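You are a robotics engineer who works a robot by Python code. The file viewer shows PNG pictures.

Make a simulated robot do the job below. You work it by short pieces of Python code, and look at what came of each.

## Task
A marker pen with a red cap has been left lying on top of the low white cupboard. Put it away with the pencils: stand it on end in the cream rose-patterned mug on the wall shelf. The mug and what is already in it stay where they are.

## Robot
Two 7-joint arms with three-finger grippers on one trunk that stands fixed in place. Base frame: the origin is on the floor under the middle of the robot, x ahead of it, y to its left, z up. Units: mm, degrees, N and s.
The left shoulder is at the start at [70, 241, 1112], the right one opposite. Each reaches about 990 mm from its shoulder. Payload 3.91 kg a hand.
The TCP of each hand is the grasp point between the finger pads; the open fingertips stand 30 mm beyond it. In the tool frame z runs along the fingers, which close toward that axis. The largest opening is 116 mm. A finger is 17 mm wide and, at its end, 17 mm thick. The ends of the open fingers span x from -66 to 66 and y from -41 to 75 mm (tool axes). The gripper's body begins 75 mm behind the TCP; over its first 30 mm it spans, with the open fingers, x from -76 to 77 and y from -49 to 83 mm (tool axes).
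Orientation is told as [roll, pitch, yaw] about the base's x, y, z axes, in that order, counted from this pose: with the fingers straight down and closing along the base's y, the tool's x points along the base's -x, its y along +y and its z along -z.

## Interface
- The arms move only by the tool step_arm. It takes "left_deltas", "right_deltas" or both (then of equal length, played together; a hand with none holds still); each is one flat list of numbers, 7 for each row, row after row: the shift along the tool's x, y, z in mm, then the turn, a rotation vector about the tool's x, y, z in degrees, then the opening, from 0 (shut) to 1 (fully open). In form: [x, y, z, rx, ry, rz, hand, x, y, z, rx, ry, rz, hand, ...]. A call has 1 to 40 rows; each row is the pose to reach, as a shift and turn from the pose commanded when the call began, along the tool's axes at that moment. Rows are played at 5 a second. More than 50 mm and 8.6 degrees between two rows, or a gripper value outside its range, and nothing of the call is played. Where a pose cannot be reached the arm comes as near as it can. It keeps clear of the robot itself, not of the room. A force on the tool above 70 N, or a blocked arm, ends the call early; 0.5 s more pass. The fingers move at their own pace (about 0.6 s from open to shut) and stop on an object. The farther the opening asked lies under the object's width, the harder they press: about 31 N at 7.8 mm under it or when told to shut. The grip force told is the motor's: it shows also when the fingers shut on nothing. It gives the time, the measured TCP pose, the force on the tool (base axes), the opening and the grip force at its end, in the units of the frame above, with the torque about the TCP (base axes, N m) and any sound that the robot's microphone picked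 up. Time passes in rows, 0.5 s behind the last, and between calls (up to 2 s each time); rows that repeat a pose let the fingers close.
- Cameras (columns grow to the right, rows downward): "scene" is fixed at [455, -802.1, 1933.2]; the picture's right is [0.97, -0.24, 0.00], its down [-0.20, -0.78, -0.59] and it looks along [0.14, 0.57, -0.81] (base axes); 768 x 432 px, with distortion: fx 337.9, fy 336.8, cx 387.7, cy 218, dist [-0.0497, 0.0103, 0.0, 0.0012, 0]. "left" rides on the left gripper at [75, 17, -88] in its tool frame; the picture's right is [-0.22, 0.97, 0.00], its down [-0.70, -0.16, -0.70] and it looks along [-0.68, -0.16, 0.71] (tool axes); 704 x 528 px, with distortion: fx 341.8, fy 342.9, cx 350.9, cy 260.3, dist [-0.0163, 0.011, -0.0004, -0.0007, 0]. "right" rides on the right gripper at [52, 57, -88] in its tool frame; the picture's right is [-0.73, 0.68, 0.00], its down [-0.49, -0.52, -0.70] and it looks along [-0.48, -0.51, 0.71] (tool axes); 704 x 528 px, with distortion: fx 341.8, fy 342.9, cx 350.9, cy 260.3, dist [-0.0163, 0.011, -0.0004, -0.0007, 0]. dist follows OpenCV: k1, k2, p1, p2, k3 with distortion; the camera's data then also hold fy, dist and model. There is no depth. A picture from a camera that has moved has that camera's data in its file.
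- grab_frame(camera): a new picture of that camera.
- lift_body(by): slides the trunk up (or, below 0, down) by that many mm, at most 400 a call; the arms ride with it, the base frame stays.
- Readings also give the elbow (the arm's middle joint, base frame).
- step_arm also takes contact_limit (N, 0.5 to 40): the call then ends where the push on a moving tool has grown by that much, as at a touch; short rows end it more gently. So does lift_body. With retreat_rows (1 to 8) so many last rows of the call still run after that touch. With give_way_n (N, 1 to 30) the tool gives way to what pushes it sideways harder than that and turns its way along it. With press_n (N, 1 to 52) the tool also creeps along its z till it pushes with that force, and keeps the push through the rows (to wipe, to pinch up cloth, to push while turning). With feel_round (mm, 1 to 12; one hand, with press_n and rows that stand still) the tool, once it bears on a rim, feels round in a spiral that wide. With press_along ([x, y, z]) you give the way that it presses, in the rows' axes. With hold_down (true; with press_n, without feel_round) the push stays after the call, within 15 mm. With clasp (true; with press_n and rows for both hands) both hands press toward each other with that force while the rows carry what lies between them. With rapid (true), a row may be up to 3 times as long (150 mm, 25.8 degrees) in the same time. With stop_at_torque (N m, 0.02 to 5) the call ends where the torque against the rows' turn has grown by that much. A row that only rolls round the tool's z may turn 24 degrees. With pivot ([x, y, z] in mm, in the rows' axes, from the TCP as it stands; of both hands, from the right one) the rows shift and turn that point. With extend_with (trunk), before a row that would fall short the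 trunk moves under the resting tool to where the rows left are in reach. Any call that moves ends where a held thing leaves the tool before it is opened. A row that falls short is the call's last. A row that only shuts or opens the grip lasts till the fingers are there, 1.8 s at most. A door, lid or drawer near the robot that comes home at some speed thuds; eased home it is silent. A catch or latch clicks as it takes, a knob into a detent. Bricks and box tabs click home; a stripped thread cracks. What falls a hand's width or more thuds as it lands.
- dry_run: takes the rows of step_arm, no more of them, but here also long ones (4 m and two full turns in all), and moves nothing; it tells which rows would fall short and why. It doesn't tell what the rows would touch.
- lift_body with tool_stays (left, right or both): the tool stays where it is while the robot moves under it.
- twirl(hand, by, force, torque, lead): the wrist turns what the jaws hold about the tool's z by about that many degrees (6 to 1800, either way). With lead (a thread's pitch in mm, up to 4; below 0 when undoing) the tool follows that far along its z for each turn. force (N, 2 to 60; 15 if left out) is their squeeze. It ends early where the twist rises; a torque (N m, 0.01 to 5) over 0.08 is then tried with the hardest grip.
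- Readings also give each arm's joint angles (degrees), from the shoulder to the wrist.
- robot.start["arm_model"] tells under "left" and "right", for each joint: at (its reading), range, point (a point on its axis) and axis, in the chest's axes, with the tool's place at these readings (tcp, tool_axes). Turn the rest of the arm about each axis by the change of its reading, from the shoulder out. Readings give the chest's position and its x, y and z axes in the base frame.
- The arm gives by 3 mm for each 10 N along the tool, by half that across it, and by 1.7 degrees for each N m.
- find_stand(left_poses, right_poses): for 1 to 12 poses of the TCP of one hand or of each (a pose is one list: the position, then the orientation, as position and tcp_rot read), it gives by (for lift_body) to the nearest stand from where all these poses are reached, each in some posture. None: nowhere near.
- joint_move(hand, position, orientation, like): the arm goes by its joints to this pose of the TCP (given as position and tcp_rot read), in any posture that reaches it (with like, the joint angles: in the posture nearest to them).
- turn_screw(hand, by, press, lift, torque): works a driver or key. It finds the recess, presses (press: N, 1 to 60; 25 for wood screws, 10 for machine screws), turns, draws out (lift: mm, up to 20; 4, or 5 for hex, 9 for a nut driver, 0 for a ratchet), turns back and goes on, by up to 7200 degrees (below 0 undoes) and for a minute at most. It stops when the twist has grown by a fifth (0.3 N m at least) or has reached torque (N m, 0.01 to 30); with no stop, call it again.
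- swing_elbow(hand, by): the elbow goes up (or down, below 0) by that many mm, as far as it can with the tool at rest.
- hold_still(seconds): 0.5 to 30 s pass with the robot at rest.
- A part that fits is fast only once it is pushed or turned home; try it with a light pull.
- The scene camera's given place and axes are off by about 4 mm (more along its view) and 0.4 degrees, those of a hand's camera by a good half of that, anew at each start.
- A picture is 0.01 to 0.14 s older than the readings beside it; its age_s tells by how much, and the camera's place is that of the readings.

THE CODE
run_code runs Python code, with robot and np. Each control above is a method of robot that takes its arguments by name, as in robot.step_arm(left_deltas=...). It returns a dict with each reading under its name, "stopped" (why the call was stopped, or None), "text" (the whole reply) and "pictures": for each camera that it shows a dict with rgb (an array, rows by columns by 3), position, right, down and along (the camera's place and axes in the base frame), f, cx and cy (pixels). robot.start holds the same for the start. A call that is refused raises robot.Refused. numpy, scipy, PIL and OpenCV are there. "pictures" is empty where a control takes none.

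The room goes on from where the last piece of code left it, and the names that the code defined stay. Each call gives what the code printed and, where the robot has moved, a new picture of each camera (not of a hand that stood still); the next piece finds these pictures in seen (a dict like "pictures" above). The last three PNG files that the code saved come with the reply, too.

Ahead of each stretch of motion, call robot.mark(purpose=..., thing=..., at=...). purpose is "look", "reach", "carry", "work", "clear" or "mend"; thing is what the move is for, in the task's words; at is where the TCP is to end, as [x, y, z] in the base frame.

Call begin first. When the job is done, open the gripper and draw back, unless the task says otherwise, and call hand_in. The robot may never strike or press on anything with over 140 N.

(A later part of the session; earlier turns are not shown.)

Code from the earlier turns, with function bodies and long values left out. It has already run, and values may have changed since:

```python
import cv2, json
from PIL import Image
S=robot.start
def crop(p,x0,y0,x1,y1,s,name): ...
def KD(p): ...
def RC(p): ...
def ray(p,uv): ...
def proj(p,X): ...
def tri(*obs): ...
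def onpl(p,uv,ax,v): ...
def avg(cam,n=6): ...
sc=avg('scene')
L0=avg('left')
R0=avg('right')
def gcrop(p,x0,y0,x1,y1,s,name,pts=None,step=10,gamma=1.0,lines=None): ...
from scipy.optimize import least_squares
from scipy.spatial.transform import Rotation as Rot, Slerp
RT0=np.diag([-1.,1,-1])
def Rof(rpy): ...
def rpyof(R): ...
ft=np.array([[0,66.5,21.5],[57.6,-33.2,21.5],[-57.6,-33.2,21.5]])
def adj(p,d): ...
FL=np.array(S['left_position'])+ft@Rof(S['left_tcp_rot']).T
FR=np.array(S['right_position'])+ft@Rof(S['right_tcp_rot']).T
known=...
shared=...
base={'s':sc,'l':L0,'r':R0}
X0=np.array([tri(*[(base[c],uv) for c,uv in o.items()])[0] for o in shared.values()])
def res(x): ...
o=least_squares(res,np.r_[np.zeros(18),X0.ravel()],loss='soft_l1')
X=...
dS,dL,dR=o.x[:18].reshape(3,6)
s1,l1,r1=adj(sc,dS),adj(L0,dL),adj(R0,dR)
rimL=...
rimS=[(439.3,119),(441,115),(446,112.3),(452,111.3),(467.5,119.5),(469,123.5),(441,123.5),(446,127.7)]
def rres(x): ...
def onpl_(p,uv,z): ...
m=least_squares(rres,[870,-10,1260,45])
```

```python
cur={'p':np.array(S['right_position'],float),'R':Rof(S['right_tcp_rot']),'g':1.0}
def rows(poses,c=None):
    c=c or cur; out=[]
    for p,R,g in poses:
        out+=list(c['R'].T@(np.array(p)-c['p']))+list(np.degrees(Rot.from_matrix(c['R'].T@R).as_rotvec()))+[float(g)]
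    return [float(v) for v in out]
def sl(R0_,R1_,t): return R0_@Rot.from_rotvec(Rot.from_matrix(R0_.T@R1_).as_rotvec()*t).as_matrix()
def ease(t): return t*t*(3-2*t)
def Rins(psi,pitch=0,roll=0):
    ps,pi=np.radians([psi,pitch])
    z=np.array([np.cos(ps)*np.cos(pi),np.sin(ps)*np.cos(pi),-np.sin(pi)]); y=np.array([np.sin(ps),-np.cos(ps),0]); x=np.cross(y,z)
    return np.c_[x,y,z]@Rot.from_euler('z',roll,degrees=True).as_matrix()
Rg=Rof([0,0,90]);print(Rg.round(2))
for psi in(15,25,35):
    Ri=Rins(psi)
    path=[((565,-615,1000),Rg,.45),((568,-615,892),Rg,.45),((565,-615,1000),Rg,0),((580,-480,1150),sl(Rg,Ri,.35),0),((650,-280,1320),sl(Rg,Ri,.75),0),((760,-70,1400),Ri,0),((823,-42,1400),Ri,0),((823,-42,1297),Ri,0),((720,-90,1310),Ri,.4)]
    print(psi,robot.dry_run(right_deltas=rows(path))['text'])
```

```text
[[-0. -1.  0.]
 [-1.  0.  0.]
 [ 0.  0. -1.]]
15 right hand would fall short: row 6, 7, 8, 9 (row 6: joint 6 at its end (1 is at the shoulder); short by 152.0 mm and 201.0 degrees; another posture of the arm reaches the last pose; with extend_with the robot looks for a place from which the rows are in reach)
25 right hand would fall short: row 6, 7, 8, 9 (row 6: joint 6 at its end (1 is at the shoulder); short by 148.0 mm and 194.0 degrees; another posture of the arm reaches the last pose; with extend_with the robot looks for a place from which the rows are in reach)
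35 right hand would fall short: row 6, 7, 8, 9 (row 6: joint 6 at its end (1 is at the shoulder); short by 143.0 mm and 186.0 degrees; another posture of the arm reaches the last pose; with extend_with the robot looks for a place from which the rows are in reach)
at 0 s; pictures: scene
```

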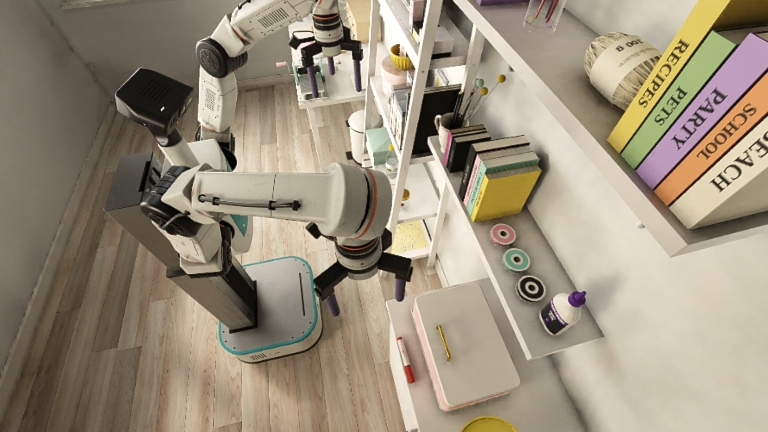

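```python
AM=S['arm_model']['right']; CH=np.array(S['chest position']); CA=np.array(S['chest axes']).T
lim=np.array(AM['range'])
def fk(q,dz=0):
    R=np.eye(3);t=np.zeros(3);pts=[];axs=[]
    for i in range(7):
        a=np.array(AM['axis'][i]);a=a/np.linalg.norm(a);p=np.array(AM['point'][i])
        pts.append(R@p+t);axs.append(R@a)
        Ri=Rot.from_rotvec(a*np.radians(q[i]-AM['at'][i])).as_matrix()
        t=R@(p-Ri@p)+t;R=R@Ri
    W=lambda v:CA@v+CH+[0,0,dz]
    return W(R@np.array(AM['tcp'])+t),CA@R@np.array(AM['tool_axes']).T,np.array([W(p) for p in pts]),np.array([CA@a for a in axs])
q0=np.array(S['right_joint angles']);print(fk(q0)[:2])
def ik(p,R,q,dz=0,w=.02):
    def r(x):
        P,Rr,_,_=fk(x,dz)
        return np.r_[P-p,3*np.degrees(Rot.from_matrix(Rr@R.T).as_rotvec()),w*(x-q)]
    o=least_squares(r,np.clip(q,lim[:,0]+1.1,lim[:,1]-1.1),bounds=(lim[:,0]+1,lim[:,1]-1),max_nfev=30)
    return o.x,np.linalg.norm(o.fun[:6])
def follow(path,q,p,R,n=6,dz=0):
    for P,Rn,g in path:
        e=0
        for t in np.arange(1,n+1)/n:
            q,er=ik(p+(np.array(P)-p)*t,sl(R,Rn,t),q,dz);e=max(e,er)
        p,R=np.array(P,float),Rn
        print(np.round(P),q.round(),'elb',fk(q,dz)[2][3].round(),'err',round(e,1))
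    return q
for yaw,roll,gy in((90,0,-615),(-90,180,-540)):
    Rg=Rof([0,0,yaw]);Ri=Rins(25,0,roll)
    path=[((565,gy,1000),Rg,.45),((568,gy,892),Rg,.45),((565,gy,1000),Rg,0),((580,-480,1150),sl(Rg,Ri,.35),0),((650,-280,1320),sl(Rg,Ri,.75),0),((760,-70,1400),Ri,0),((823,-42,1400),Ri,0),((823,-42,1297),Ri,0),((720,-90,1310),Ri,.4)]
    follow(path,q0,cur['p'],cur['R'])
    print(yaw,robot.dry_run(right_deltas=rows(path))['text'])
```

```text
(array([ 468.96582433, -543.30091267, 1388.84900067]), array([[-1.00001362e+00,  1.23493345e-03,  3.32811624e-03],
       [ 1.24936207e-03,  1.00000215e+00, -2.06835743e-04],
       [-3.32817892e-03, -2.03259179e-04, -1.00001730e+00]]))
[ 565 -615 1000] [155.  41. -11.  78. 124.  80.  50.] elb [ 215. -490. 1347.] err 0.0
[ 568 -615  892] [145.  46.  -8.  80. 124.  68.  57.] elb [ 241. -510. 1303.] err 0.0
[ 565 -615 1000] [155.  41. -11.  78. 124.  80.  50.] elb [ 215. -490. 1347.] err 0.0
[ 580 -480 1150] [169.   4. -23. 102. 163.  45.  29.] elb [ 169. -282. 1468.] err 38.5
[ 650 -280 1320] [166.  59.  43. 115.  60.  53.  64.] elb [ 142. -547. 1310.] err 98.2
[ 760  -70 1400] [143.  35.  59.  93.  42.  25.  75.] elb [ 273. -432. 1358.] err 0.0
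[ 823  -42 1400] [138.  26.  58.  79.  47.  20.  74.] elb [ 314. -378. 1357.] err 0.0
[ 823  -42 1297] [124.  33.  68.  89.  19.  29.  84.] elb [ 346. -417. 1286.] err 0.0
[ 720  -90 1310] [134.  47.  66. 110.  21.  36.  81.] elb [ 275. -492. 1293.] err 0.0
90 right hand would fall short: row 6, 7, 8, 9 (row 6: joint 6 at its end (1 is at the shoulder); short by 148.0 mm and 194.0 degrees; another posture of the arm reaches the last pose; with extend_with the robot looks for a place from which the rows are in reach)
[ 565 -540 1000] [124.  12. -46.  58. 163. 123. 171.] elb [ 378. -338. 1296.] err 84.3
[ 568 -540  892] [113.  19. -37.  49. 163. 121. 171.] elb [ 396. -380. 1221.] err 104.5
[ 565 -540 1000] [124.  12. -46.  58. 163. 123. 171.] elb [ 378. -338. 1296.] err 101.6
[ 580 -480 1150] [169.  16. -24.  90. 163.  68. 171.] elb [ 166. -353. 1453.] err 93.2
[ 650 -280 1320] [169.  54.  27.  99. 140.  30. 171.] elb [ 142. -530. 1333.] err 106.8
[ 760  -70 1400] [159.  22.  32.  91. 163.  -9. 171.] elb [ 219. -362. 1430.] err 71.6
[ 823  -42 1400] [150.  15.  34.  78. 163.  -6. 171.] elb [ 274. -320. 1412.] err 12.1
[ 823  -42 1297] [144.  19.  35.  87. 163. -20. 171.] elb [ 299. -346. 1385.] err 13.2
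[ 720  -90 1310] [161.  29.  28. 108. 163. -22. 171.] elb [ 207. -407. 1415.] err 17.3
-90 right hand would fall short: row 1, 2, 3, 4, 5, 6, 7, 8, 9 (row 1: joint 5, 7 at its end (1 is at the shoulder); short by 140.0 mm and 32.0 degrees; another posture of the arm reaches the last pose; with extend_with the robot looks for a place from which the rows are in reach)
at 0 s; pictures: scene
```

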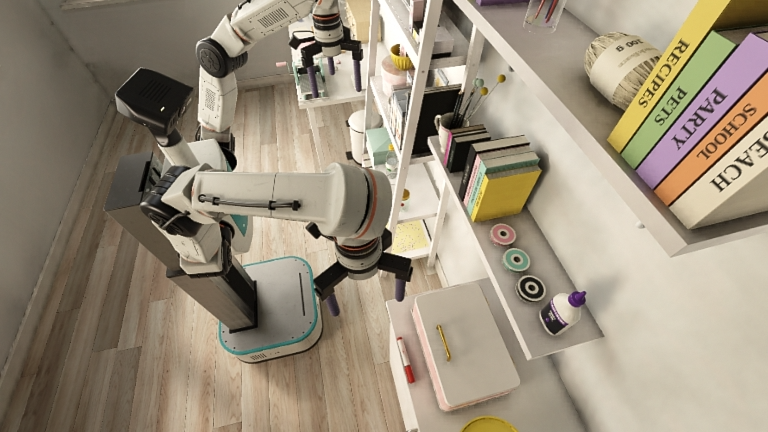

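```python
Rg=Rof([0,0,90])
def angs(R):
    z=R[:,2];psi=np.degrees(np.arctan2(z[1],z[0]));pit=np.degrees(np.arcsin(-np.clip(z[2],-1,1)))
    M=Rins(psi,pit).T@R
    return np.round([psi,pit,np.degrees(np.arctan2(M[1,0],M[0,0]))])
qa=np.array([155.,41,-11,78,124,80,50]);qa,_=ik(np.array([565,-615,1000]),Rg,qa)
for psi in(15,20,25):
    Ri=Rins(psi)
    qb,_=ik(np.array([790,-70,1400]),Ri,np.array([138.,26,58,79,47,20,74]))
    path=[((565,-615,1000),Rg,.45),((568,-615,892),Rg,.45),((565,-615,1000),Rg,0)]
    for t in np.arange(1,11)/10:
        q=qa+(qb-qa)*t;P,R,pts,_=fk(q);R=Rot.from_matrix(R).as_matrix()
        if psi==20:print(P.round(),angs(R),pts[5].round(),q.round())
        path.append((P,R,0))
    path+=[((823,-42,1400),Ri,0),((823,-42,1297),Ri,0),((720,-90,1310),Ri,.4)]
    print(psi,robot.dry_run(right_deltas=rows(path))['text'])
```

```text
15 right hand would fall short: row 12 (row 12: the arm is stretched; short by 71.0 mm and 265.0 degrees; another posture of the arm reaches the last pose; with extend_with the robot looks for a place from which the rows are in reach)
[ 608. -599. 1018.] [-59.  81.  22.] [ 589. -568. 1240.] [154.  40.  -4.  79. 116.  75.  53.]
[ 655. -576. 1042.] [-51.  71.  22.] [ 609. -519. 1255.] [152.  39.   3.  80. 107.  70.  55.]
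[ 702. -542. 1073.] [-42.  62.  21.] [ 623. -470. 1271.] [151.  38.  10.  81.  99.  65.  58.]
[ 747. -497. 1110.] [-34.  52.  20.] [ 632. -420. 1288.] [150.  37.  17.  82.  90.  60.  61.]
[ 785. -441. 1153.] [-25.  43.  18.] [ 636. -370. 1305.] [148.  36.  24.  83.  82.  55.  64.]
[ 814. -375. 1199.] [-17.  33.  16.] [ 634. -321. 1323.] [147.  35.  31.  84.  73.  50.  66.]
[ 831. -302. 1249.] [-8. 24. 13.] [ 628. -273. 1342.] [146.  34.  37.  85.  65.  45.  69.]
[ 833. -224. 1300.] [ 1. 16. 10.] [ 616. -228. 1361.] [144.  33.  44.  86.  57.  40.  72.]
[ 819. -146. 1351.] [10.  7.  5.] [ 599. -186. 1380.] [143.  32.  51.  87.  48.  34.  75.]
[ 790.  -70. 1400.] [20.  0. -0.] [ 579. -147. 1400.] [142.  31.  58.  88.  40.  29.  77.]
20 right hand would fall short: row 12 (row 12: the arm is stretched; short by 70.0 mm and 259.0 degrees; another posture of the arm reaches the last pose; with extend_with the robot looks for a place from which the rows are in reach)
25 right hand would fall short: row 12 (row 12: the arm is stretched; short by 68.0 mm and 256.0 degrees; another posture of the arm reaches the last pose; with extend_with the robot looks for a place from which the rows are in reach)
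at 0 s; pictures: scene
```

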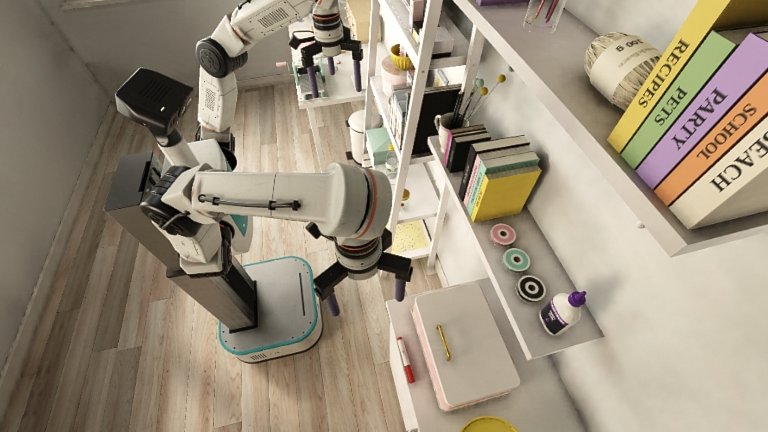

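```python
from scipy.interpolate import CubicSpline, PchipInterpolator
def rows(poses,c=None):
    c=c or cur; out=[];prev=np.zeros(3)
    for p,R,g in poses:
        v=np.degrees(Rot.from_matrix(c['R'].T@R).as_rotvec());n=np.linalg.norm(v)
        if n>1:
            w=v*(n-360)/n
            if np.linalg.norm(w-prev)<np.linalg.norm(v-prev): v=w
        prev=v
        out+=list(c['R'].T@(np.array(p)-c['p']))+list(v)+[float(g)]
    return [float(v) for v in out]
def bez(C,t):
    C=np.array(C,float)
    while len(C)>1: C=C[:-1]*(1-t)+C[1:]*t
    return C[0]
def carry(p0,Rg,p1,psi,n=30):
    out=[]
    C=[p0,np.array(p0)+[0,0,170],(660,-570,1130),(720,-400,1280),(700,-200,p1[2]),p1]
    Rb=Rins(-50,90,0);M=Rb.T@Rg;r0=np.degrees(np.arctan2(M[1,0],M[0,0]))
    for k in range(1,n+1):
        u=k/n;t=.35*u+.65*ease(u);s=np.clip((t-.08)/.92,0,1);s=.5*s+.5*ease(s)
        out.append((bez(C,t),Rins(-50+(psi+50)*s,90*(1-s),r0*(1-s)),0))
    return out
for psi in(15,20,25):
    Ri=Rins(psi)
    path=[((565,-615,1000),Rg,.45),((568,-615,892),Rg,.45)]+carry((568,-615,892),Rg,(780,-75,1400),psi,20)+[((823,-42,1400),Ri,0),((823,-42,1297),Ri,0),((720,-90,1310),Ri,.4)]
    if psi==20: follow(path,q0,cur['p'],cur['R'],n=2)
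    print(psi,robot.dry_run(right_deltas=rows(path))['text'])
```

```text
15 every row is in reach
[ 565 -615 1000] [155.  44.  -8.  78. 120.  82.  52.] elb [ 209. -499. 1340.] err 0.0
[ 568 -615  892] [146.  48.  -5.  80. 120.  69.  58.] elb [ 234. -519. 1296.] err 0.0
[ 568. -615.  910.] [148.  48.  -6.  80. 120.  71.  57.] elb [ 230. -516. 1304.] err 0.0
[ 570. -614.  935.] [150.  46.  -6.  79. 120.  74.  56.] elb [ 226. -511. 1314.] err 0.0
[ 575. -611.  963.] [151.  45.  -6.  79. 120.  77.  54.] elb [ 222. -504. 1325.] err 0.0
[ 582. -605.  994.] [154.  43.  -6.  80. 119.  77.  53.] elb [ 215. -496. 1340.] err 0.0
[ 593. -595. 1027.] [157.  41.  -6.  81. 117.  76.  51.] elb [ 207. -486. 1355.] err 0.0
[ 607. -579. 1061.] [160.  39.  -4.  83. 116.  74.  49.] elb [ 197. -476. 1370.] err 0.0
[ 622. -557. 1097.] [163.  37.  -2.  86. 114.  71.  48.] elb [ 186. -466. 1384.] err 0.0
[ 639. -529. 1134.] [166.  36.   0.  89. 112.  67.  47.] elb [ 172. -457. 1397.] err 0.0
[ 656. -493. 1172.] [169.  37.   6.  92. 105.  64.  47.] elb [ 158. -462. 1397.] err 0.0
[ 672. -452. 1209.] [169.  44.  17.  95.  91.  65.  48.] elb [ 152. -490. 1375.] err 0.0
[ 686. -406. 1247.] [169.  45.  23.  98.  86.  61.  48.] elb [ 151. -492. 1374.] err 0.0
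[ 698. -357. 1282.] [169.  44.  27. 100.  84.  54.  49.] elb [ 153. -486. 1379.] err 0.0
[ 709. -307. 1314.] [167.  43.  31. 101.  81.  47.  51.] elb [ 159. -478. 1384.] err 0.0
[ 719. -258. 1341.] [165.  41.  34. 101.  76.  40.  55.] elb [ 169. -468. 1389.] err 0.0
[ 729. -213. 1363.] [163.  38.  38. 100.  70.  34.  61.] elb [ 183. -455. 1394.] err 0.0
[ 740. -172. 1380.] [160.  36.  41.  98.  62.  31.  68.] elb [ 201. -442. 1395.] err 0.0
[ 750. -138. 1391.] [156.  35.  45.  96.  54.  29.  74.] elb [ 222. -432. 1392.] err 0.0
[ 761. -110. 1397.] [152.  33.  49.  94.  47.  28.  78.] elb [ 242. -422. 1387.] err 0.0
[ 772.  -89. 1399.] [148.  32.  51.  92.  42.  28.  81.] elb [ 259. -413. 1382.] err 0.0
[ 780.  -75. 1400.] [146.  30.  53.  90.  39.  28.  83.] elb [ 272. -406. 1377.] err 0.0
[ 823  -42 1400] [141.  23.  54.  80.  41.  25.  83.] elb [ 305. -361. 1374.] err 0.0
[ 823  -42 1297] [130.  29.  60.  90.  16.  35.  93.] elb [ 337. -397. 1317.] err 0.0
[ 720  -90 1310] [142.  43.  57. 110.  17.  41.  89.] elb [ 264. -472. 1329.] err 0.0
20 every row is in reach
25 every row is in reach
at 0 s; pictures: scene
```

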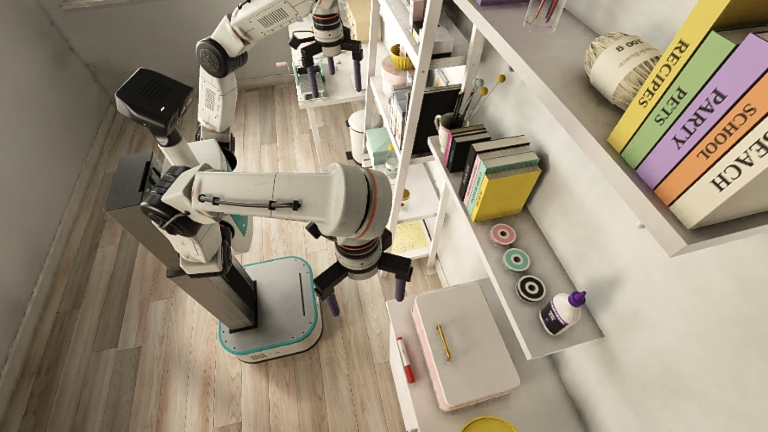

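```python
def go(path,**kw):
    global last
    r=robot.step_arm(right_deltas=rows(path),**kw); last=r
    if r['stopped'] is None:
        cur.update(p=np.array(path[-1][0],float),R=path[-1][1],g=path[-1][2])
    else:
        cur.update(p=np.array(r['right_position'],float),R=Rof(r['right_tcp_rot']))
    print('stopped',r['stopped']);print('\n'.join(l for l in r['text'].split('\n') if not l.startswith('left_') or 'position' in l))
    return r
p0=cur['p'].copy();Rs=cur['R'].copy();p1=np.array([569,-617,965.])
n=18;path=[]
for k in range(1,n+1):
    u=k/n;t=.3*u+.7*ease(u)
    path.append((bez([p0,(565,-614,1170),p1],t),sl(Rs,Rg,t),1-.5*t))
robot.mark(purpose='reach',thing='marker pen with a red cap',at=p1.tolist())
r=go(path)
```

```text
stopped None
time_s: 4.7
left_position: [514.1, 32.1, 1427.4]
right_position: [566.9, -614.6, 965.7]
right_tcp_rot: [0.1, 0.2, 90.1]
right_ft_force: [-0.2, -0.5, -0.4]
right_torque: [-0.01, -0.01, -0.06]
right_grip_width: 58.9
right_grasp_force: 0.0
right_joint angles: [153.6, 43.8, -9.3, 80.1, 121.8, 76.8, 53.5]
right_elbow: [217.5, -501.1, 1336.2]
right joints allow a turn about the tool's z of: [140.0, -230.0]
trunk travel left (down, up): [-649.0, 191.0]
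chest position: [4.6, -3.0, 1112.0]
chest axes: [[1.0, 0.0, -0.0034], [0.0, 1.0, 0.0021], [0.0034, -0.0021, 1.0]]
at 5 s; pictures: scene, right
```

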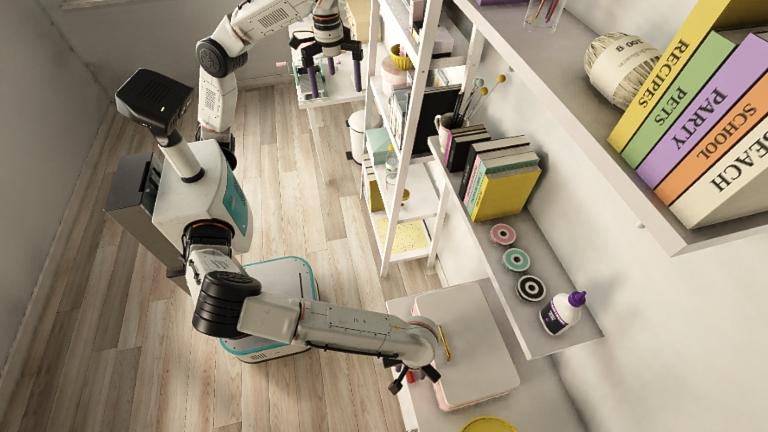

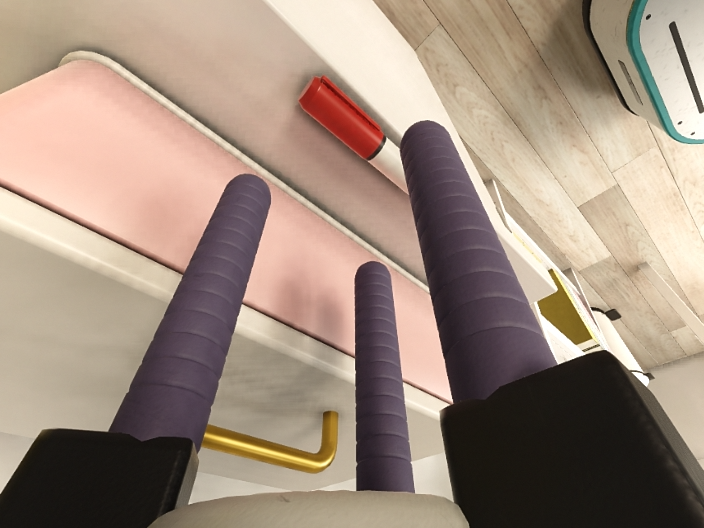

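```python
R1=avg('right',4);sc2=avg('scene',4)
g=robot.grab_frame(camera='right');print(g['text']);print(R1['position'],R1['along'])
gcrop(R1,280,55,420,205,7,'a.png')
gcrop(R0,335,20,425,115,11,'b.png')
gcrop(sc2,370,340,450,420,11,'c.png')
```

```text
taken
[ 511.  -668.1 1054.4] [ 0.512   0.4771 -0.7143]
at 5 s; pictures: a.png, b.png, c.png
```

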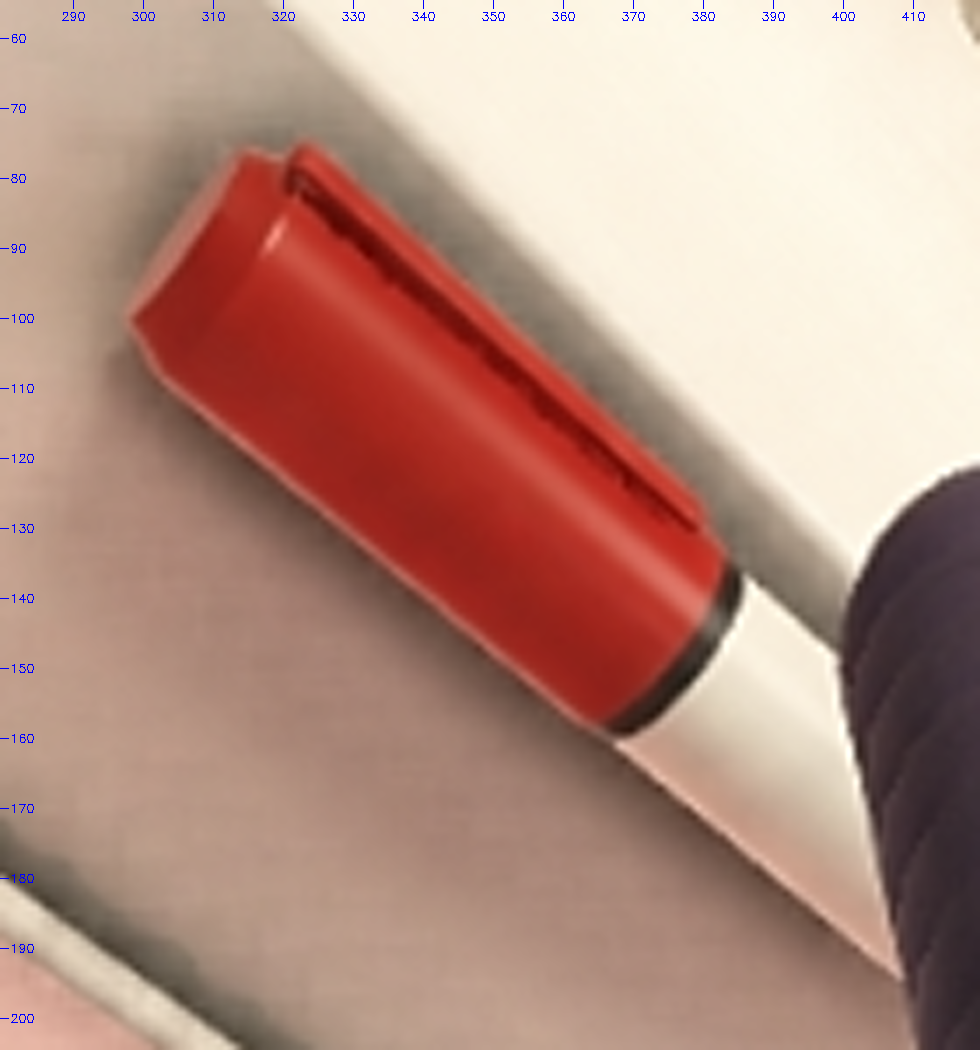

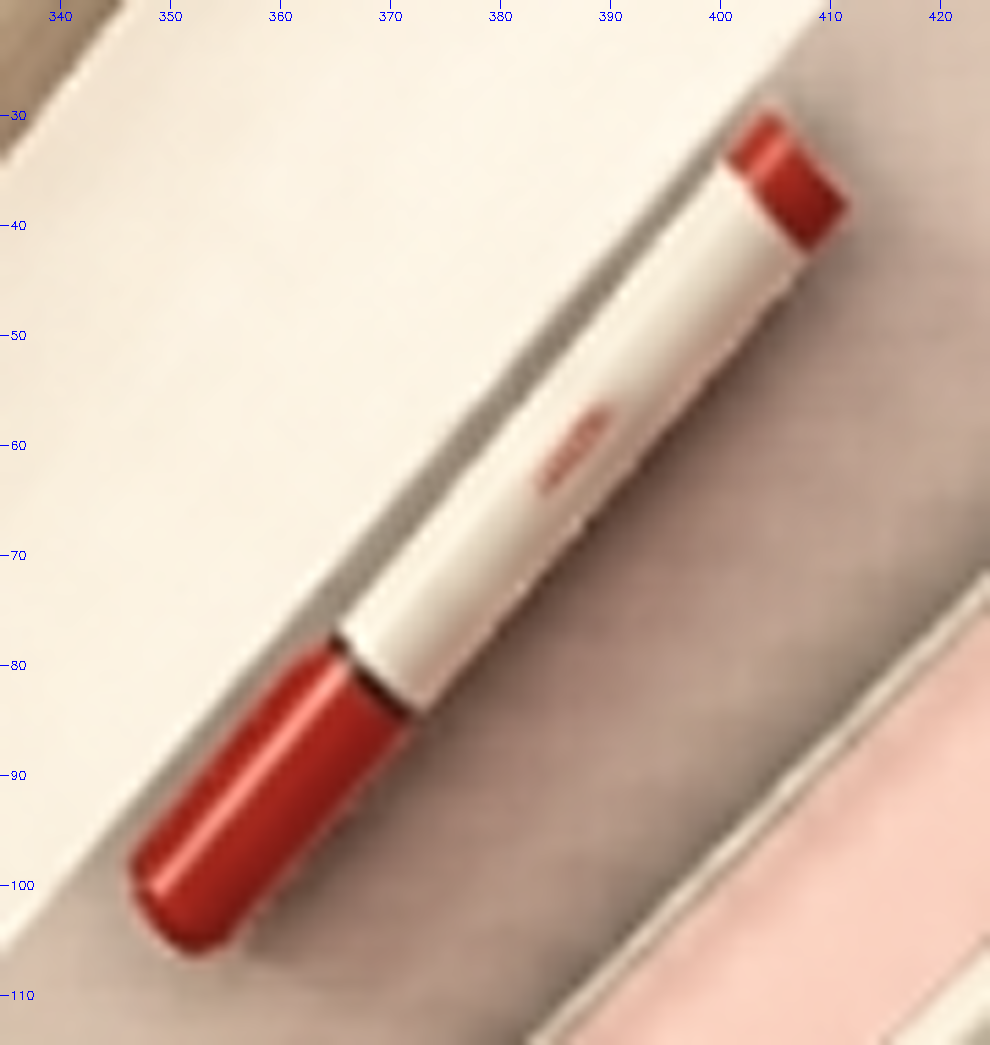

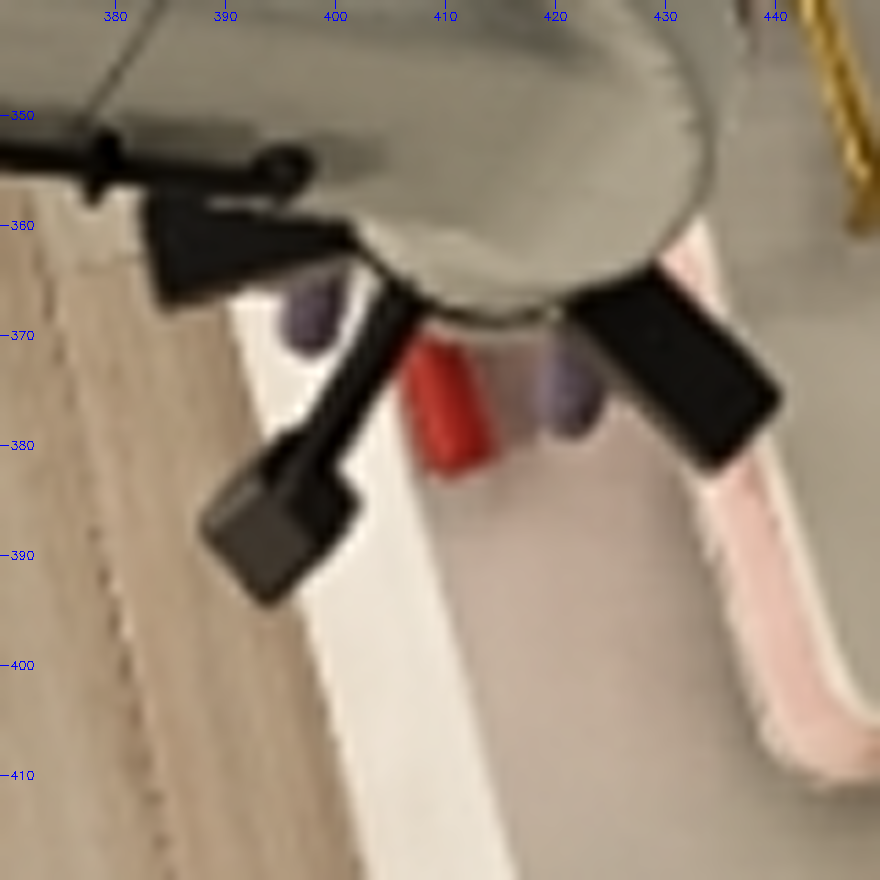

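```python
for name,a,b in(('raw',R0,R1),('adj',r1,adj(R1,dR))):
    J,e=tri((a,(368.4,80.8)),(b,(375.5,147.3)));print(name,'join',J,e)
    C,e=tri((a,(349.8,103)),(b,(306,88)));print('cap end',C,e)
    z=J[2]
    print('tail',onpl(a,(408.2,33.8),2,z),'join',onpl(a,(368.4,80.8),2,z),'cap',onpl(a,(349.8,103),2,z))
    print('b: cap',onpl(b,(306,88),2,z),'join',onpl(b,(375.5,147.3),2,z))
    o,d1=ray(b,(386,136.5));o,d2=ray(b,(367.5,161));print('dia',np.linalg.norm(d1-d2)*np.linalg.norm(J-o))
    print('handle',tri((a,(448,121)),(b,(330,413))))
    for zz in(855,860,865,870):
        print(zz,[onpl(a,uv,2,zz)[0] for uv in[(408.5,20),(335,106)]],[onpl(b,uv,2,zz)[0] for uv in[(322,55),(403,137)]])
print('scene',onpl(s1,(399,338),2,873),onpl(s1,(411.3,381.8),2,873))
def fingers(w,z=21.5):
    r=w/2+8.5;return np.array([[0,r,z],[r*.866,-r/2,z],[-r*.866,-r/2,z]])
for P in(last['right_position'],cur['p']):
    X=np.array(P)+fingers(58.9)@Rof(last['right_tcp_rot']).T
    print(proj(R1,X).round(1).tolist(),proj(s1,X).round(1).tolist())
gcrop(R1,200,100,480,320,4,'a.png',pts=proj(R1,X),step=20)
```

```text
raw join [ 564.7 -599.7  879.4] [0.0, 0.0]
cap end [ 566.5 -645.8  878.7] [0.2, 0.2]
tail [ 562.2 -513.8  879.4] join [ 564.7 -599.7  879.4] cap [ 566.2 -645.6  879.4]
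b: cap [ 566.5 -645.9  879.4] join [ 564.8 -599.8  879.4]
dia 15.956635188465025
handle (array([ 665.2, -540.7,  975.7]), [0.1, 0.1])
855 [np.float64(554.8), np.float64(556.5)] [np.float64(555.9), np.float64(556.3)]
860 [np.float64(553.7), np.float64(555.4)] [np.float64(554.8), np.float64(555.2)]
865 [np.float64(552.7), np.float64(554.3)] [np.float64(553.7), np.float64(554.0)]
870 [np.float64(551.6), np.float64(553.2)] [np.float64(552.5), np.float64(552.9)]
adj join [ 564.4 -599.7  875.6] [1.0, 1.0]
cap end [ 566.5 -646.3  874.1] [1.2, 1.2]
tail [ 561.1 -513.2  875.6] join [ 563.4 -599.5  875.6] cap [ 564.9 -645.6  875.6]
b: cap [ 567.2 -646.7  875.6] join [ 565.4 -599.7  875.6]
dia 16.229390489788198
handle (array([ 664.6, -540.9,  974.3]), [1.1, 1.1])
855 [np.float64(552.7), np.float64(554.3)] [np.float64(555.4), np.float64(555.8)]
860 [np.float64(551.7), np.float64(553.2)] [np.float64(554.3), np.float64(554.7)]
865 [np.float64(550.6), np.float64(552.1)] [np.float64(553.2), np.float64(553.5)]
870 [np.float64(549.6), np.float64(551.0)] [np.float64(552.1), np.float64(552.4)]
scene [ 562.4 -515.2  873. ] [ 564.5 -645.4  873. ]
[[431.5, 134.3], [254.0, 185.0], [377.1, 268.7]] [[397.2, 368.8], [420.6, 375.8], [413.8, 351.8]]
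[[421.7, 133.1], [245.7, 183.7], [370.2, 267.5]] [[398.2, 369.5], [421.6, 376.6], [414.7, 352.5]]
at 5 s; pictures: a.png
```

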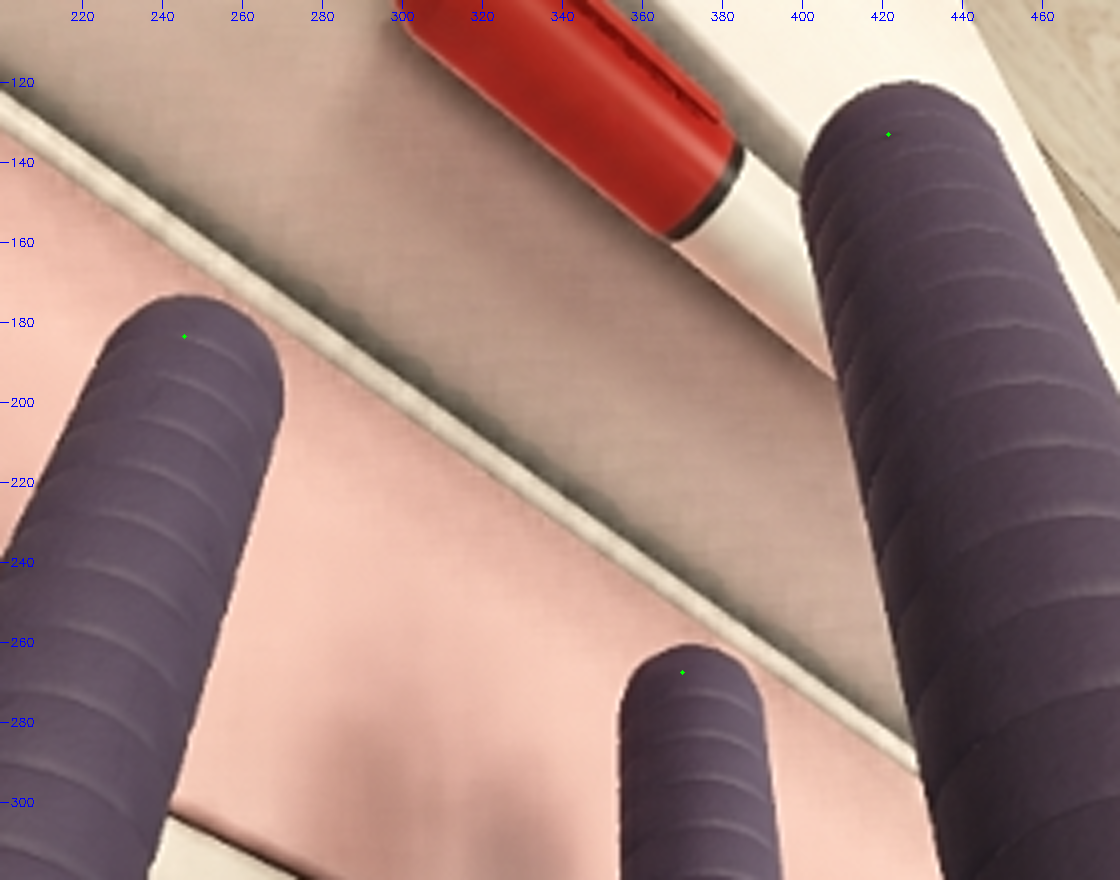

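```python
Rg=Rof([0,0,91.8])
p0=cur['p'].copy();Rs=cur['R'].copy();p1=np.array([572,-619,910.])
path=[(p0+(p1-p0)*t,sl(Rs,Rg,min(1,1.3*t)),.5) for t in(.2,.55,.85,1)]
robot.mark(purpose='reach',thing='marker pen with a red cap',at=[572,-619,899])
r=go(path)
print(r['pictures']['right']['position'] if 'right' in r['pictures'] else None)
```

```text
stopped None
time_s: 5.9
left_position: [514.1, 32.0, 1427.5]
right_position: [568.9, -617.1, 909.5]
right_tcp_rot: [0.0, 0.0, 92.0]
right_ft_force: [0.9, 0.1, 0.0]
right_torque: [0.0, -0.03, -0.01]
right_grip_width: 58.9
right_grasp_force: 0.1
right_joint angles: [148.6, 46.8, -7.2, 80.8, 120.9, 70.8, 55.1]
right_elbow: [228.3, -513.3, 1308.6]
right joints allow a turn about the tool's z of: [130.0, -230.0]
trunk travel left (down, up): [-649.0, 191.0]
chest position: [4.7, -3.2, 1112.0]
chest axes: [[1.0, 0.0, -0.0035], [0.0, 1.0, 0.0022], [0.0035, -0.0022, 1.0]]
None
at 6 s; pictures: scene, right
```

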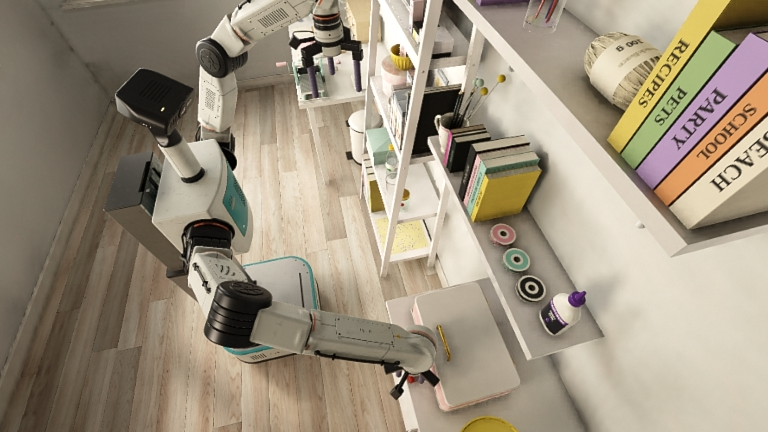

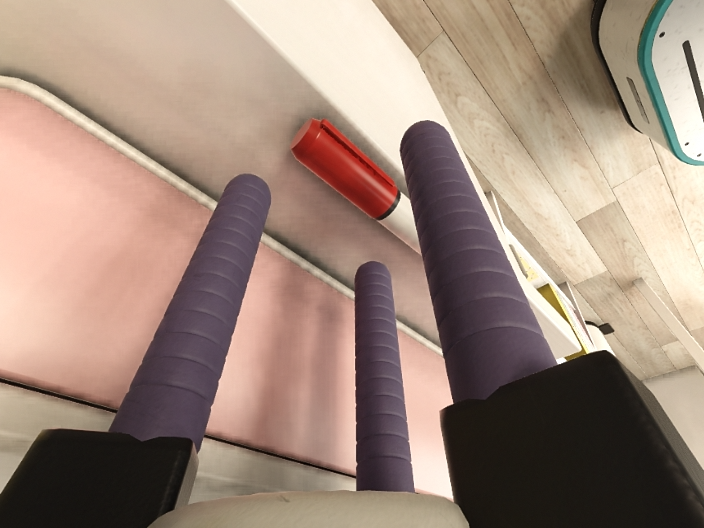

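```python
R2=avg('right',4);print(R2['position'],R2['along'])
gcrop(R2,280,105,420,240,7,'a.png')
for a in(R0,R1):
    uv={id(R0):((368.4,80.8),(349.8,103)),id(R1):((375.5,147.3),(306,88))}[id(a)]
    print(tri((a,uv[0]),(R2,(389.5,204.5))),tri((a,uv[1]),(R2,(301.5,134))))
o,d1=ray(R2,(401,191));o,d2=ray(R2,(381,221));print(np.linalg.norm(d1-d2))
# nominal camera in the tool frame
CT=dict(R2);CT['position']=np.array([52,57,-88.]);M=RC(R0)@Rof(S['right_tcp_rot']);CT['right'],CT['down'],CT['along']=M
for z in(21.5,18,15,12):print(z,proj(CT,fingers(58.9,z)).round(1).tolist(),proj(CT,fingers(115.9,z)).round(1).tolist())
```

```text
[ 515.4 -671.2  997.8] [ 0.4957  0.493  -0.715 ]
(array([ 564.5, -599.9,  877.4]), [0.6, 0.6]) (array([ 566.5, -646. ,  877.4]), [0.2, 0.2])
(array([ 566.9, -596.3,  870.9]), [0.5, 0.5]) (array([ 569. , -644.7,  871.2]), [0.1, 0.1])
0.10139277651119882
21.5 [[427.1, 134.0], [249.1, 184.6], [373.7, 269.1]] [[505.5, 63.8], [167.9, 169.1], [387.4, 305.8]]
18 [[428.9, 138.7], [247.1, 189.9], [374.0, 274.7]] [[509.5, 67.4], [164.1, 174.3], [387.9, 311.3]]
15 [[430.4, 143.0], [245.2, 194.5], [374.3, 279.6]] [[513.1, 70.7], [160.6, 178.8], [388.3, 316.1]]
12 [[432.0, 147.4], [243.3, 199.4], [374.7, 284.6]] [[516.9, 74.1], [157.1, 183.6], [388.8, 321.0]]
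at 6 s; pictures: a.png
```

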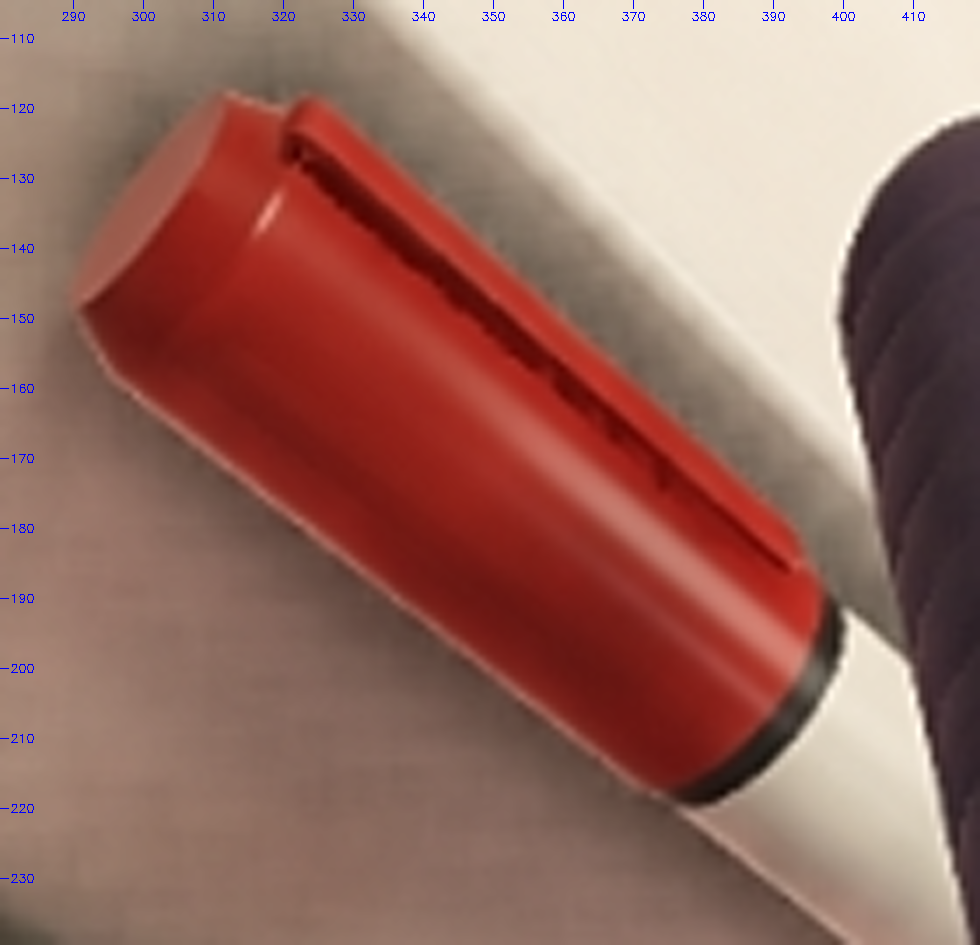

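```python
p0=cur['p'].copy()
path=[(p0+[min(k,3)/3,-min(k,3)/3,-2*k],Rg,.5) for k in range(1,13)]
r=go(path,contact_limit=3)
```

```text
stopped None
time_s: 8.7
left_position: [514.3, 32.0, 1427.4]
right_position: [569.9, -618.5, 886.9]
right_tcp_rot: [-0.1, 0.0, 92.0]
right_ft_force: [0.6, 0.4, -0.6]
right_torque: [0.03, -0.02, 0.03]
right_grip_width: 58.9
right_grasp_force: 0.1
right_joint angles: [146.1, 47.1, -7.0, 80.7, 122.2, 67.8, 55.9]
right_elbow: [236.7, -513.5, 1299.0]
right joints allow a turn about the tool's z of: [130.0, -230.0]
trunk travel left (down, up): [-649.0, 191.0]
chest position: [4.8, -3.1, 1111.6]
chest axes: [[1.0, 0.0, -0.0036], [0.0, 1.0, 0.0022], [0.0036, -0.0022, 1.0]]
at 9 s; pictures: scene, right
```

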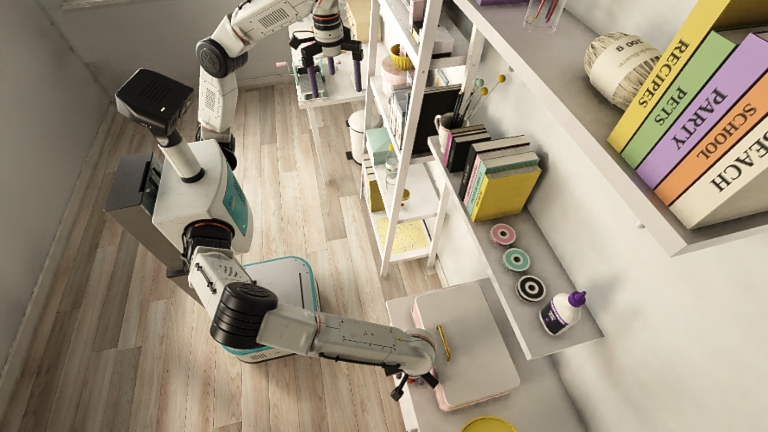

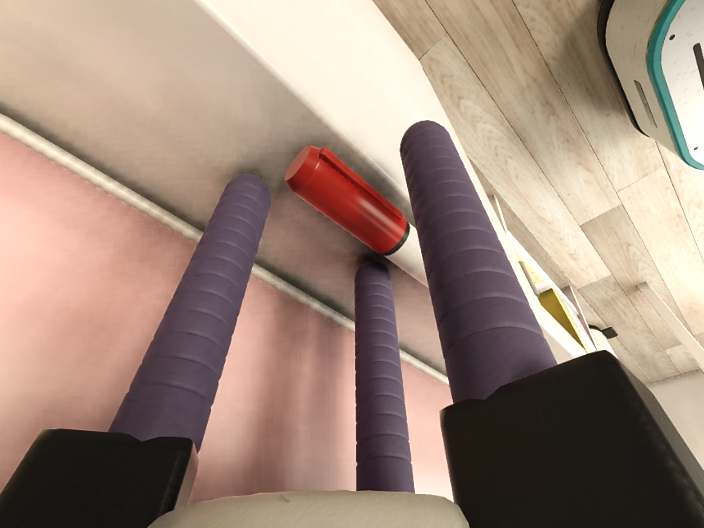

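```python
R3=avg('right',4);print(R3['position'],R3['along'])
gcrop(R3,210,110,470,320,4,'a.png',gamma=.7)
gcrop(R3,275,135,425,290,7,'b.png',gamma=.7)
# scale change of the cap width gives the depth
def capw(p):
    im=p['rgb'].astype(float);m=((im[...,0]-im[...,1])>55)&(im[...,0]>1.5*im[...,1])
    n,l,st,ce=cv2.connectedComponentsWithStats(m.astype(np.uint8));k=1+np.argmax(st[1:,4]);v,u=np.nonzero(l==k)
    K,D=KD(p);nn=cv2.undistortPoints(np.c_[u,v].astype(float)[:,None],K,D)[:,0]
    d=np.c_[nn,np.ones(len(nn))]@RC(p);return d
for z in(865,870,875,880):
    out=[]
    for p in(R0,R1,R2,R3):
        d=capw(p);o=np.array(p['position']);X=o+d*((z-o[2])/d[:,2])[:,None]
        out.append([X[:,0].min(),X[:,0].max(),X[:,1].min(),X[:,1].max(),np.ptp(X[:,0]),np.ptp(X[:,1])])
    print(z);print(np.round(out,1))
```

```text
[ 514.2 -672.3  975.6] [ 0.4971  0.4935 -0.7136]
865
[[ 557.9  579.2 -651.6 -604.1   21.3   47.5]
 [ 558.6  580.9 -644.7 -593.    22.3   51.6]
 [ 559.2  581.4 -644.8 -591.1   22.2   53.8]
 [ 558.   580.8 -645.  -588.5   22.8   56.6]]
870
[[ 556.8  577.9 -650.2 -603.1   21.2   47.1]
 [ 557.3  579.  -645.3 -595.    21.7   50.3]
 [ 557.5  578.9 -645.8 -594.1   21.4   51.7]
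 [ 556.   577.8 -646.3 -592.3   21.8   54. ]]
875
[[ 555.6  576.6 -648.9 -602.2   21.    46.7]
 [ 556.1  577.2 -645.9 -597.    21.1   48.9]
 [ 555.9  576.4 -646.8 -597.1   20.6   49.7]
 [ 554.   574.8 -647.5 -596.1   20.7   51.4]]
880
[[ 554.5  575.3 -647.6 -601.2   20.8   46.4]
 [ 554.8  575.3 -646.5 -599.    20.5   47.5]
 [ 554.2  573.9 -647.8 -600.1   19.7   47.7]
 [ 552.1  571.8 -648.7 -599.9   19.7   48.9]]
at 9 s; pictures: a.png, b.png
```

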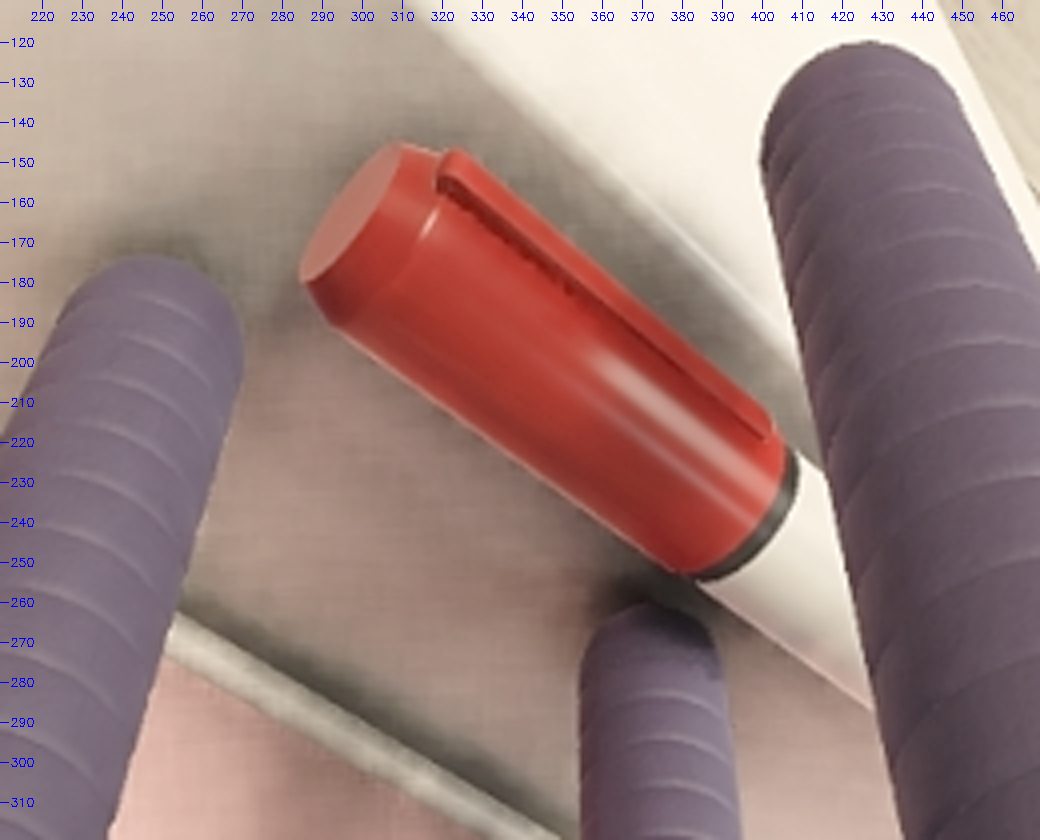

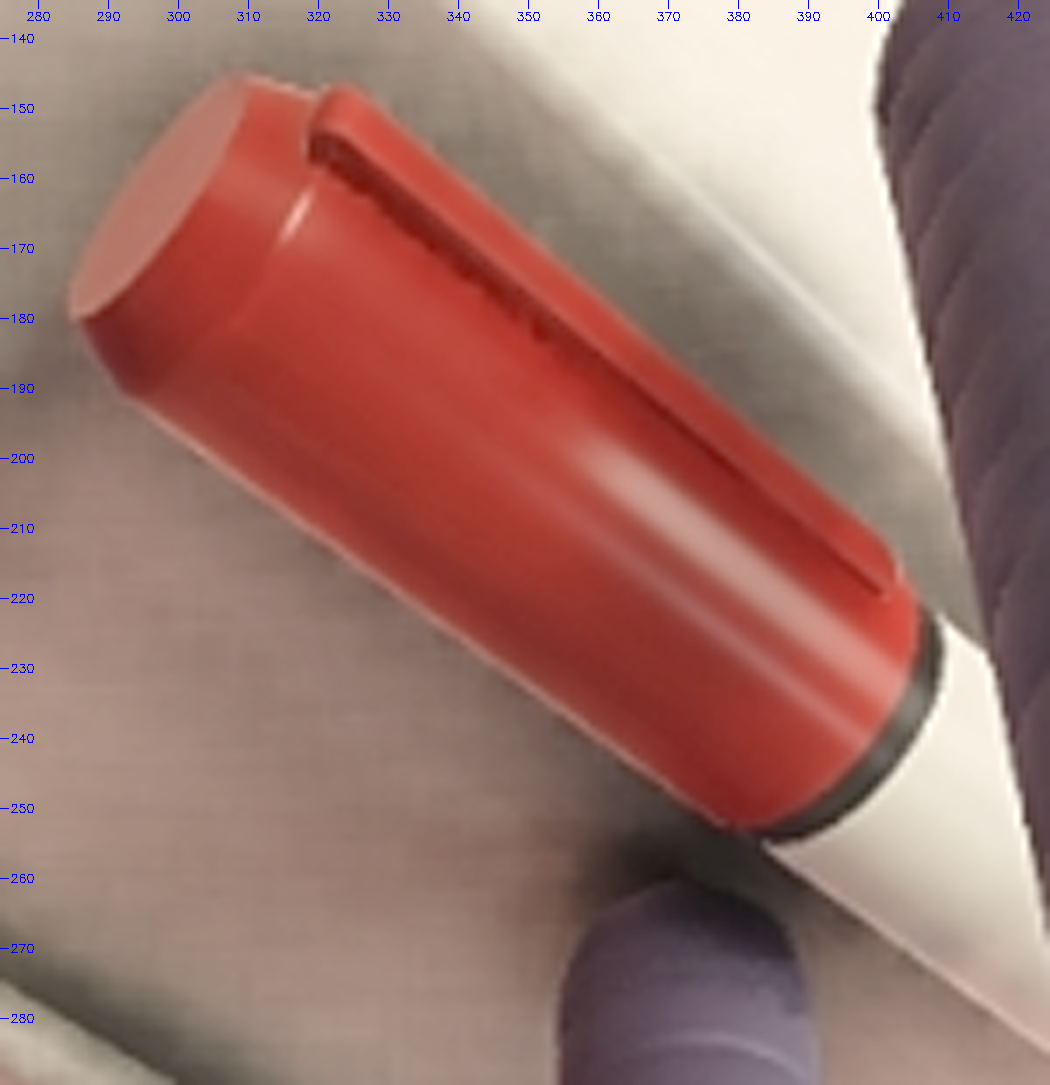

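```python
p0=cur['p'].copy()
robot.mark(purpose='reach',thing='marker pen with a red cap',at=[571,-618.5,884])
path=[(p0+[min(k,2)/2,0,-1*k],Rg,.5) for k in range(1,10)]
r=go(path,contact_limit=2.5)
```

```text
stopped stopped in row 3 (right hand): the force on the tool changed by as much as was asked; the commanded pose now lies on the row's line, as far along as the tool got
time_s: 9.8
left_position: [514.2, 32.1, 1427.4]
right_position: [570.6, -617.9, 885.6]
right_tcp_rot: [-0.1, 0.0, 92.0]
right_ft_force: [0.6, 1.0, -0.4]
right_torque: [0.01, 0.01, 0.02]
right_grip_width: 58.9
right_grasp_force: 0.0
right_joint angles: [145.7, 47.1, -6.7, 80.5, 122.2, 67.9, 55.8]
right_elbow: [237.7, -517.6, 1296.1]
right joints allow a turn about the tool's z of: [130.0, -230.0]
trunk travel left (down, up): [-649.0, 191.0]
chest position: [4.7, -3.1, 1111.6]
chest axes: [[1.0, 0.0, -0.0035], [0.0, 1.0, 0.0021], [0.0035, -0.0021, 1.0]]
stopped in row 3 (right hand): the force on the tool changed by as much as was asked; the commanded pose now lies on the row's line, as far along as the tool got
at 10 s; pictures: scene
```

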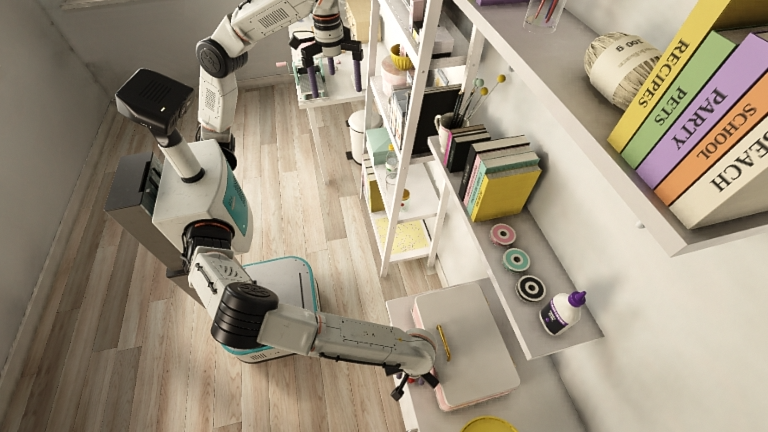

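```python
cur['R']=Rg
p0=cur['p'].copy()
robot.mark(purpose='reach',thing='marker pen with a red cap',at=p0.tolist())
r=go([(p0,Rg,g) for g in(.38,.29,.22,.14)])
R4=avg('right',3)
Image.fromarray(R4['rgb']).save('a.png')
```

```text
stopped None
time_s: 11.1
left_position: [513.9, 32.1, 1427.5]
right_position: [571.0, -618.7, 885.6]
right_tcp_rot: [0.0, 0.0, 91.9]
right_ft_force: [-0.7, -0.3, 1.2]
right_mean force: [-0.21, -0.45, 1.13]
right_torque: [-0.09, 0.04, -0.02]
right_grip_width: 29.7
right_grasp_force: 30.5
right_joint angles: [145.4, 47.1, -6.5, 80.1, 122.2, 68.1, 55.6]
right_elbow: [238.8, -514.4, 1298.6]
right joints allow a turn about the tool's z of: [130.0, -230.0]
trunk travel left (down, up): [-649.0, 191.0]
chest position: [4.4, -3.0, 1111.6]
chest axes: [[1.0, 0.0, -0.0033], [0.0, 1.0, 0.002], [0.0033, -0.002, 1.0]]
at 11 s; pictures: scene, right, a.png
```

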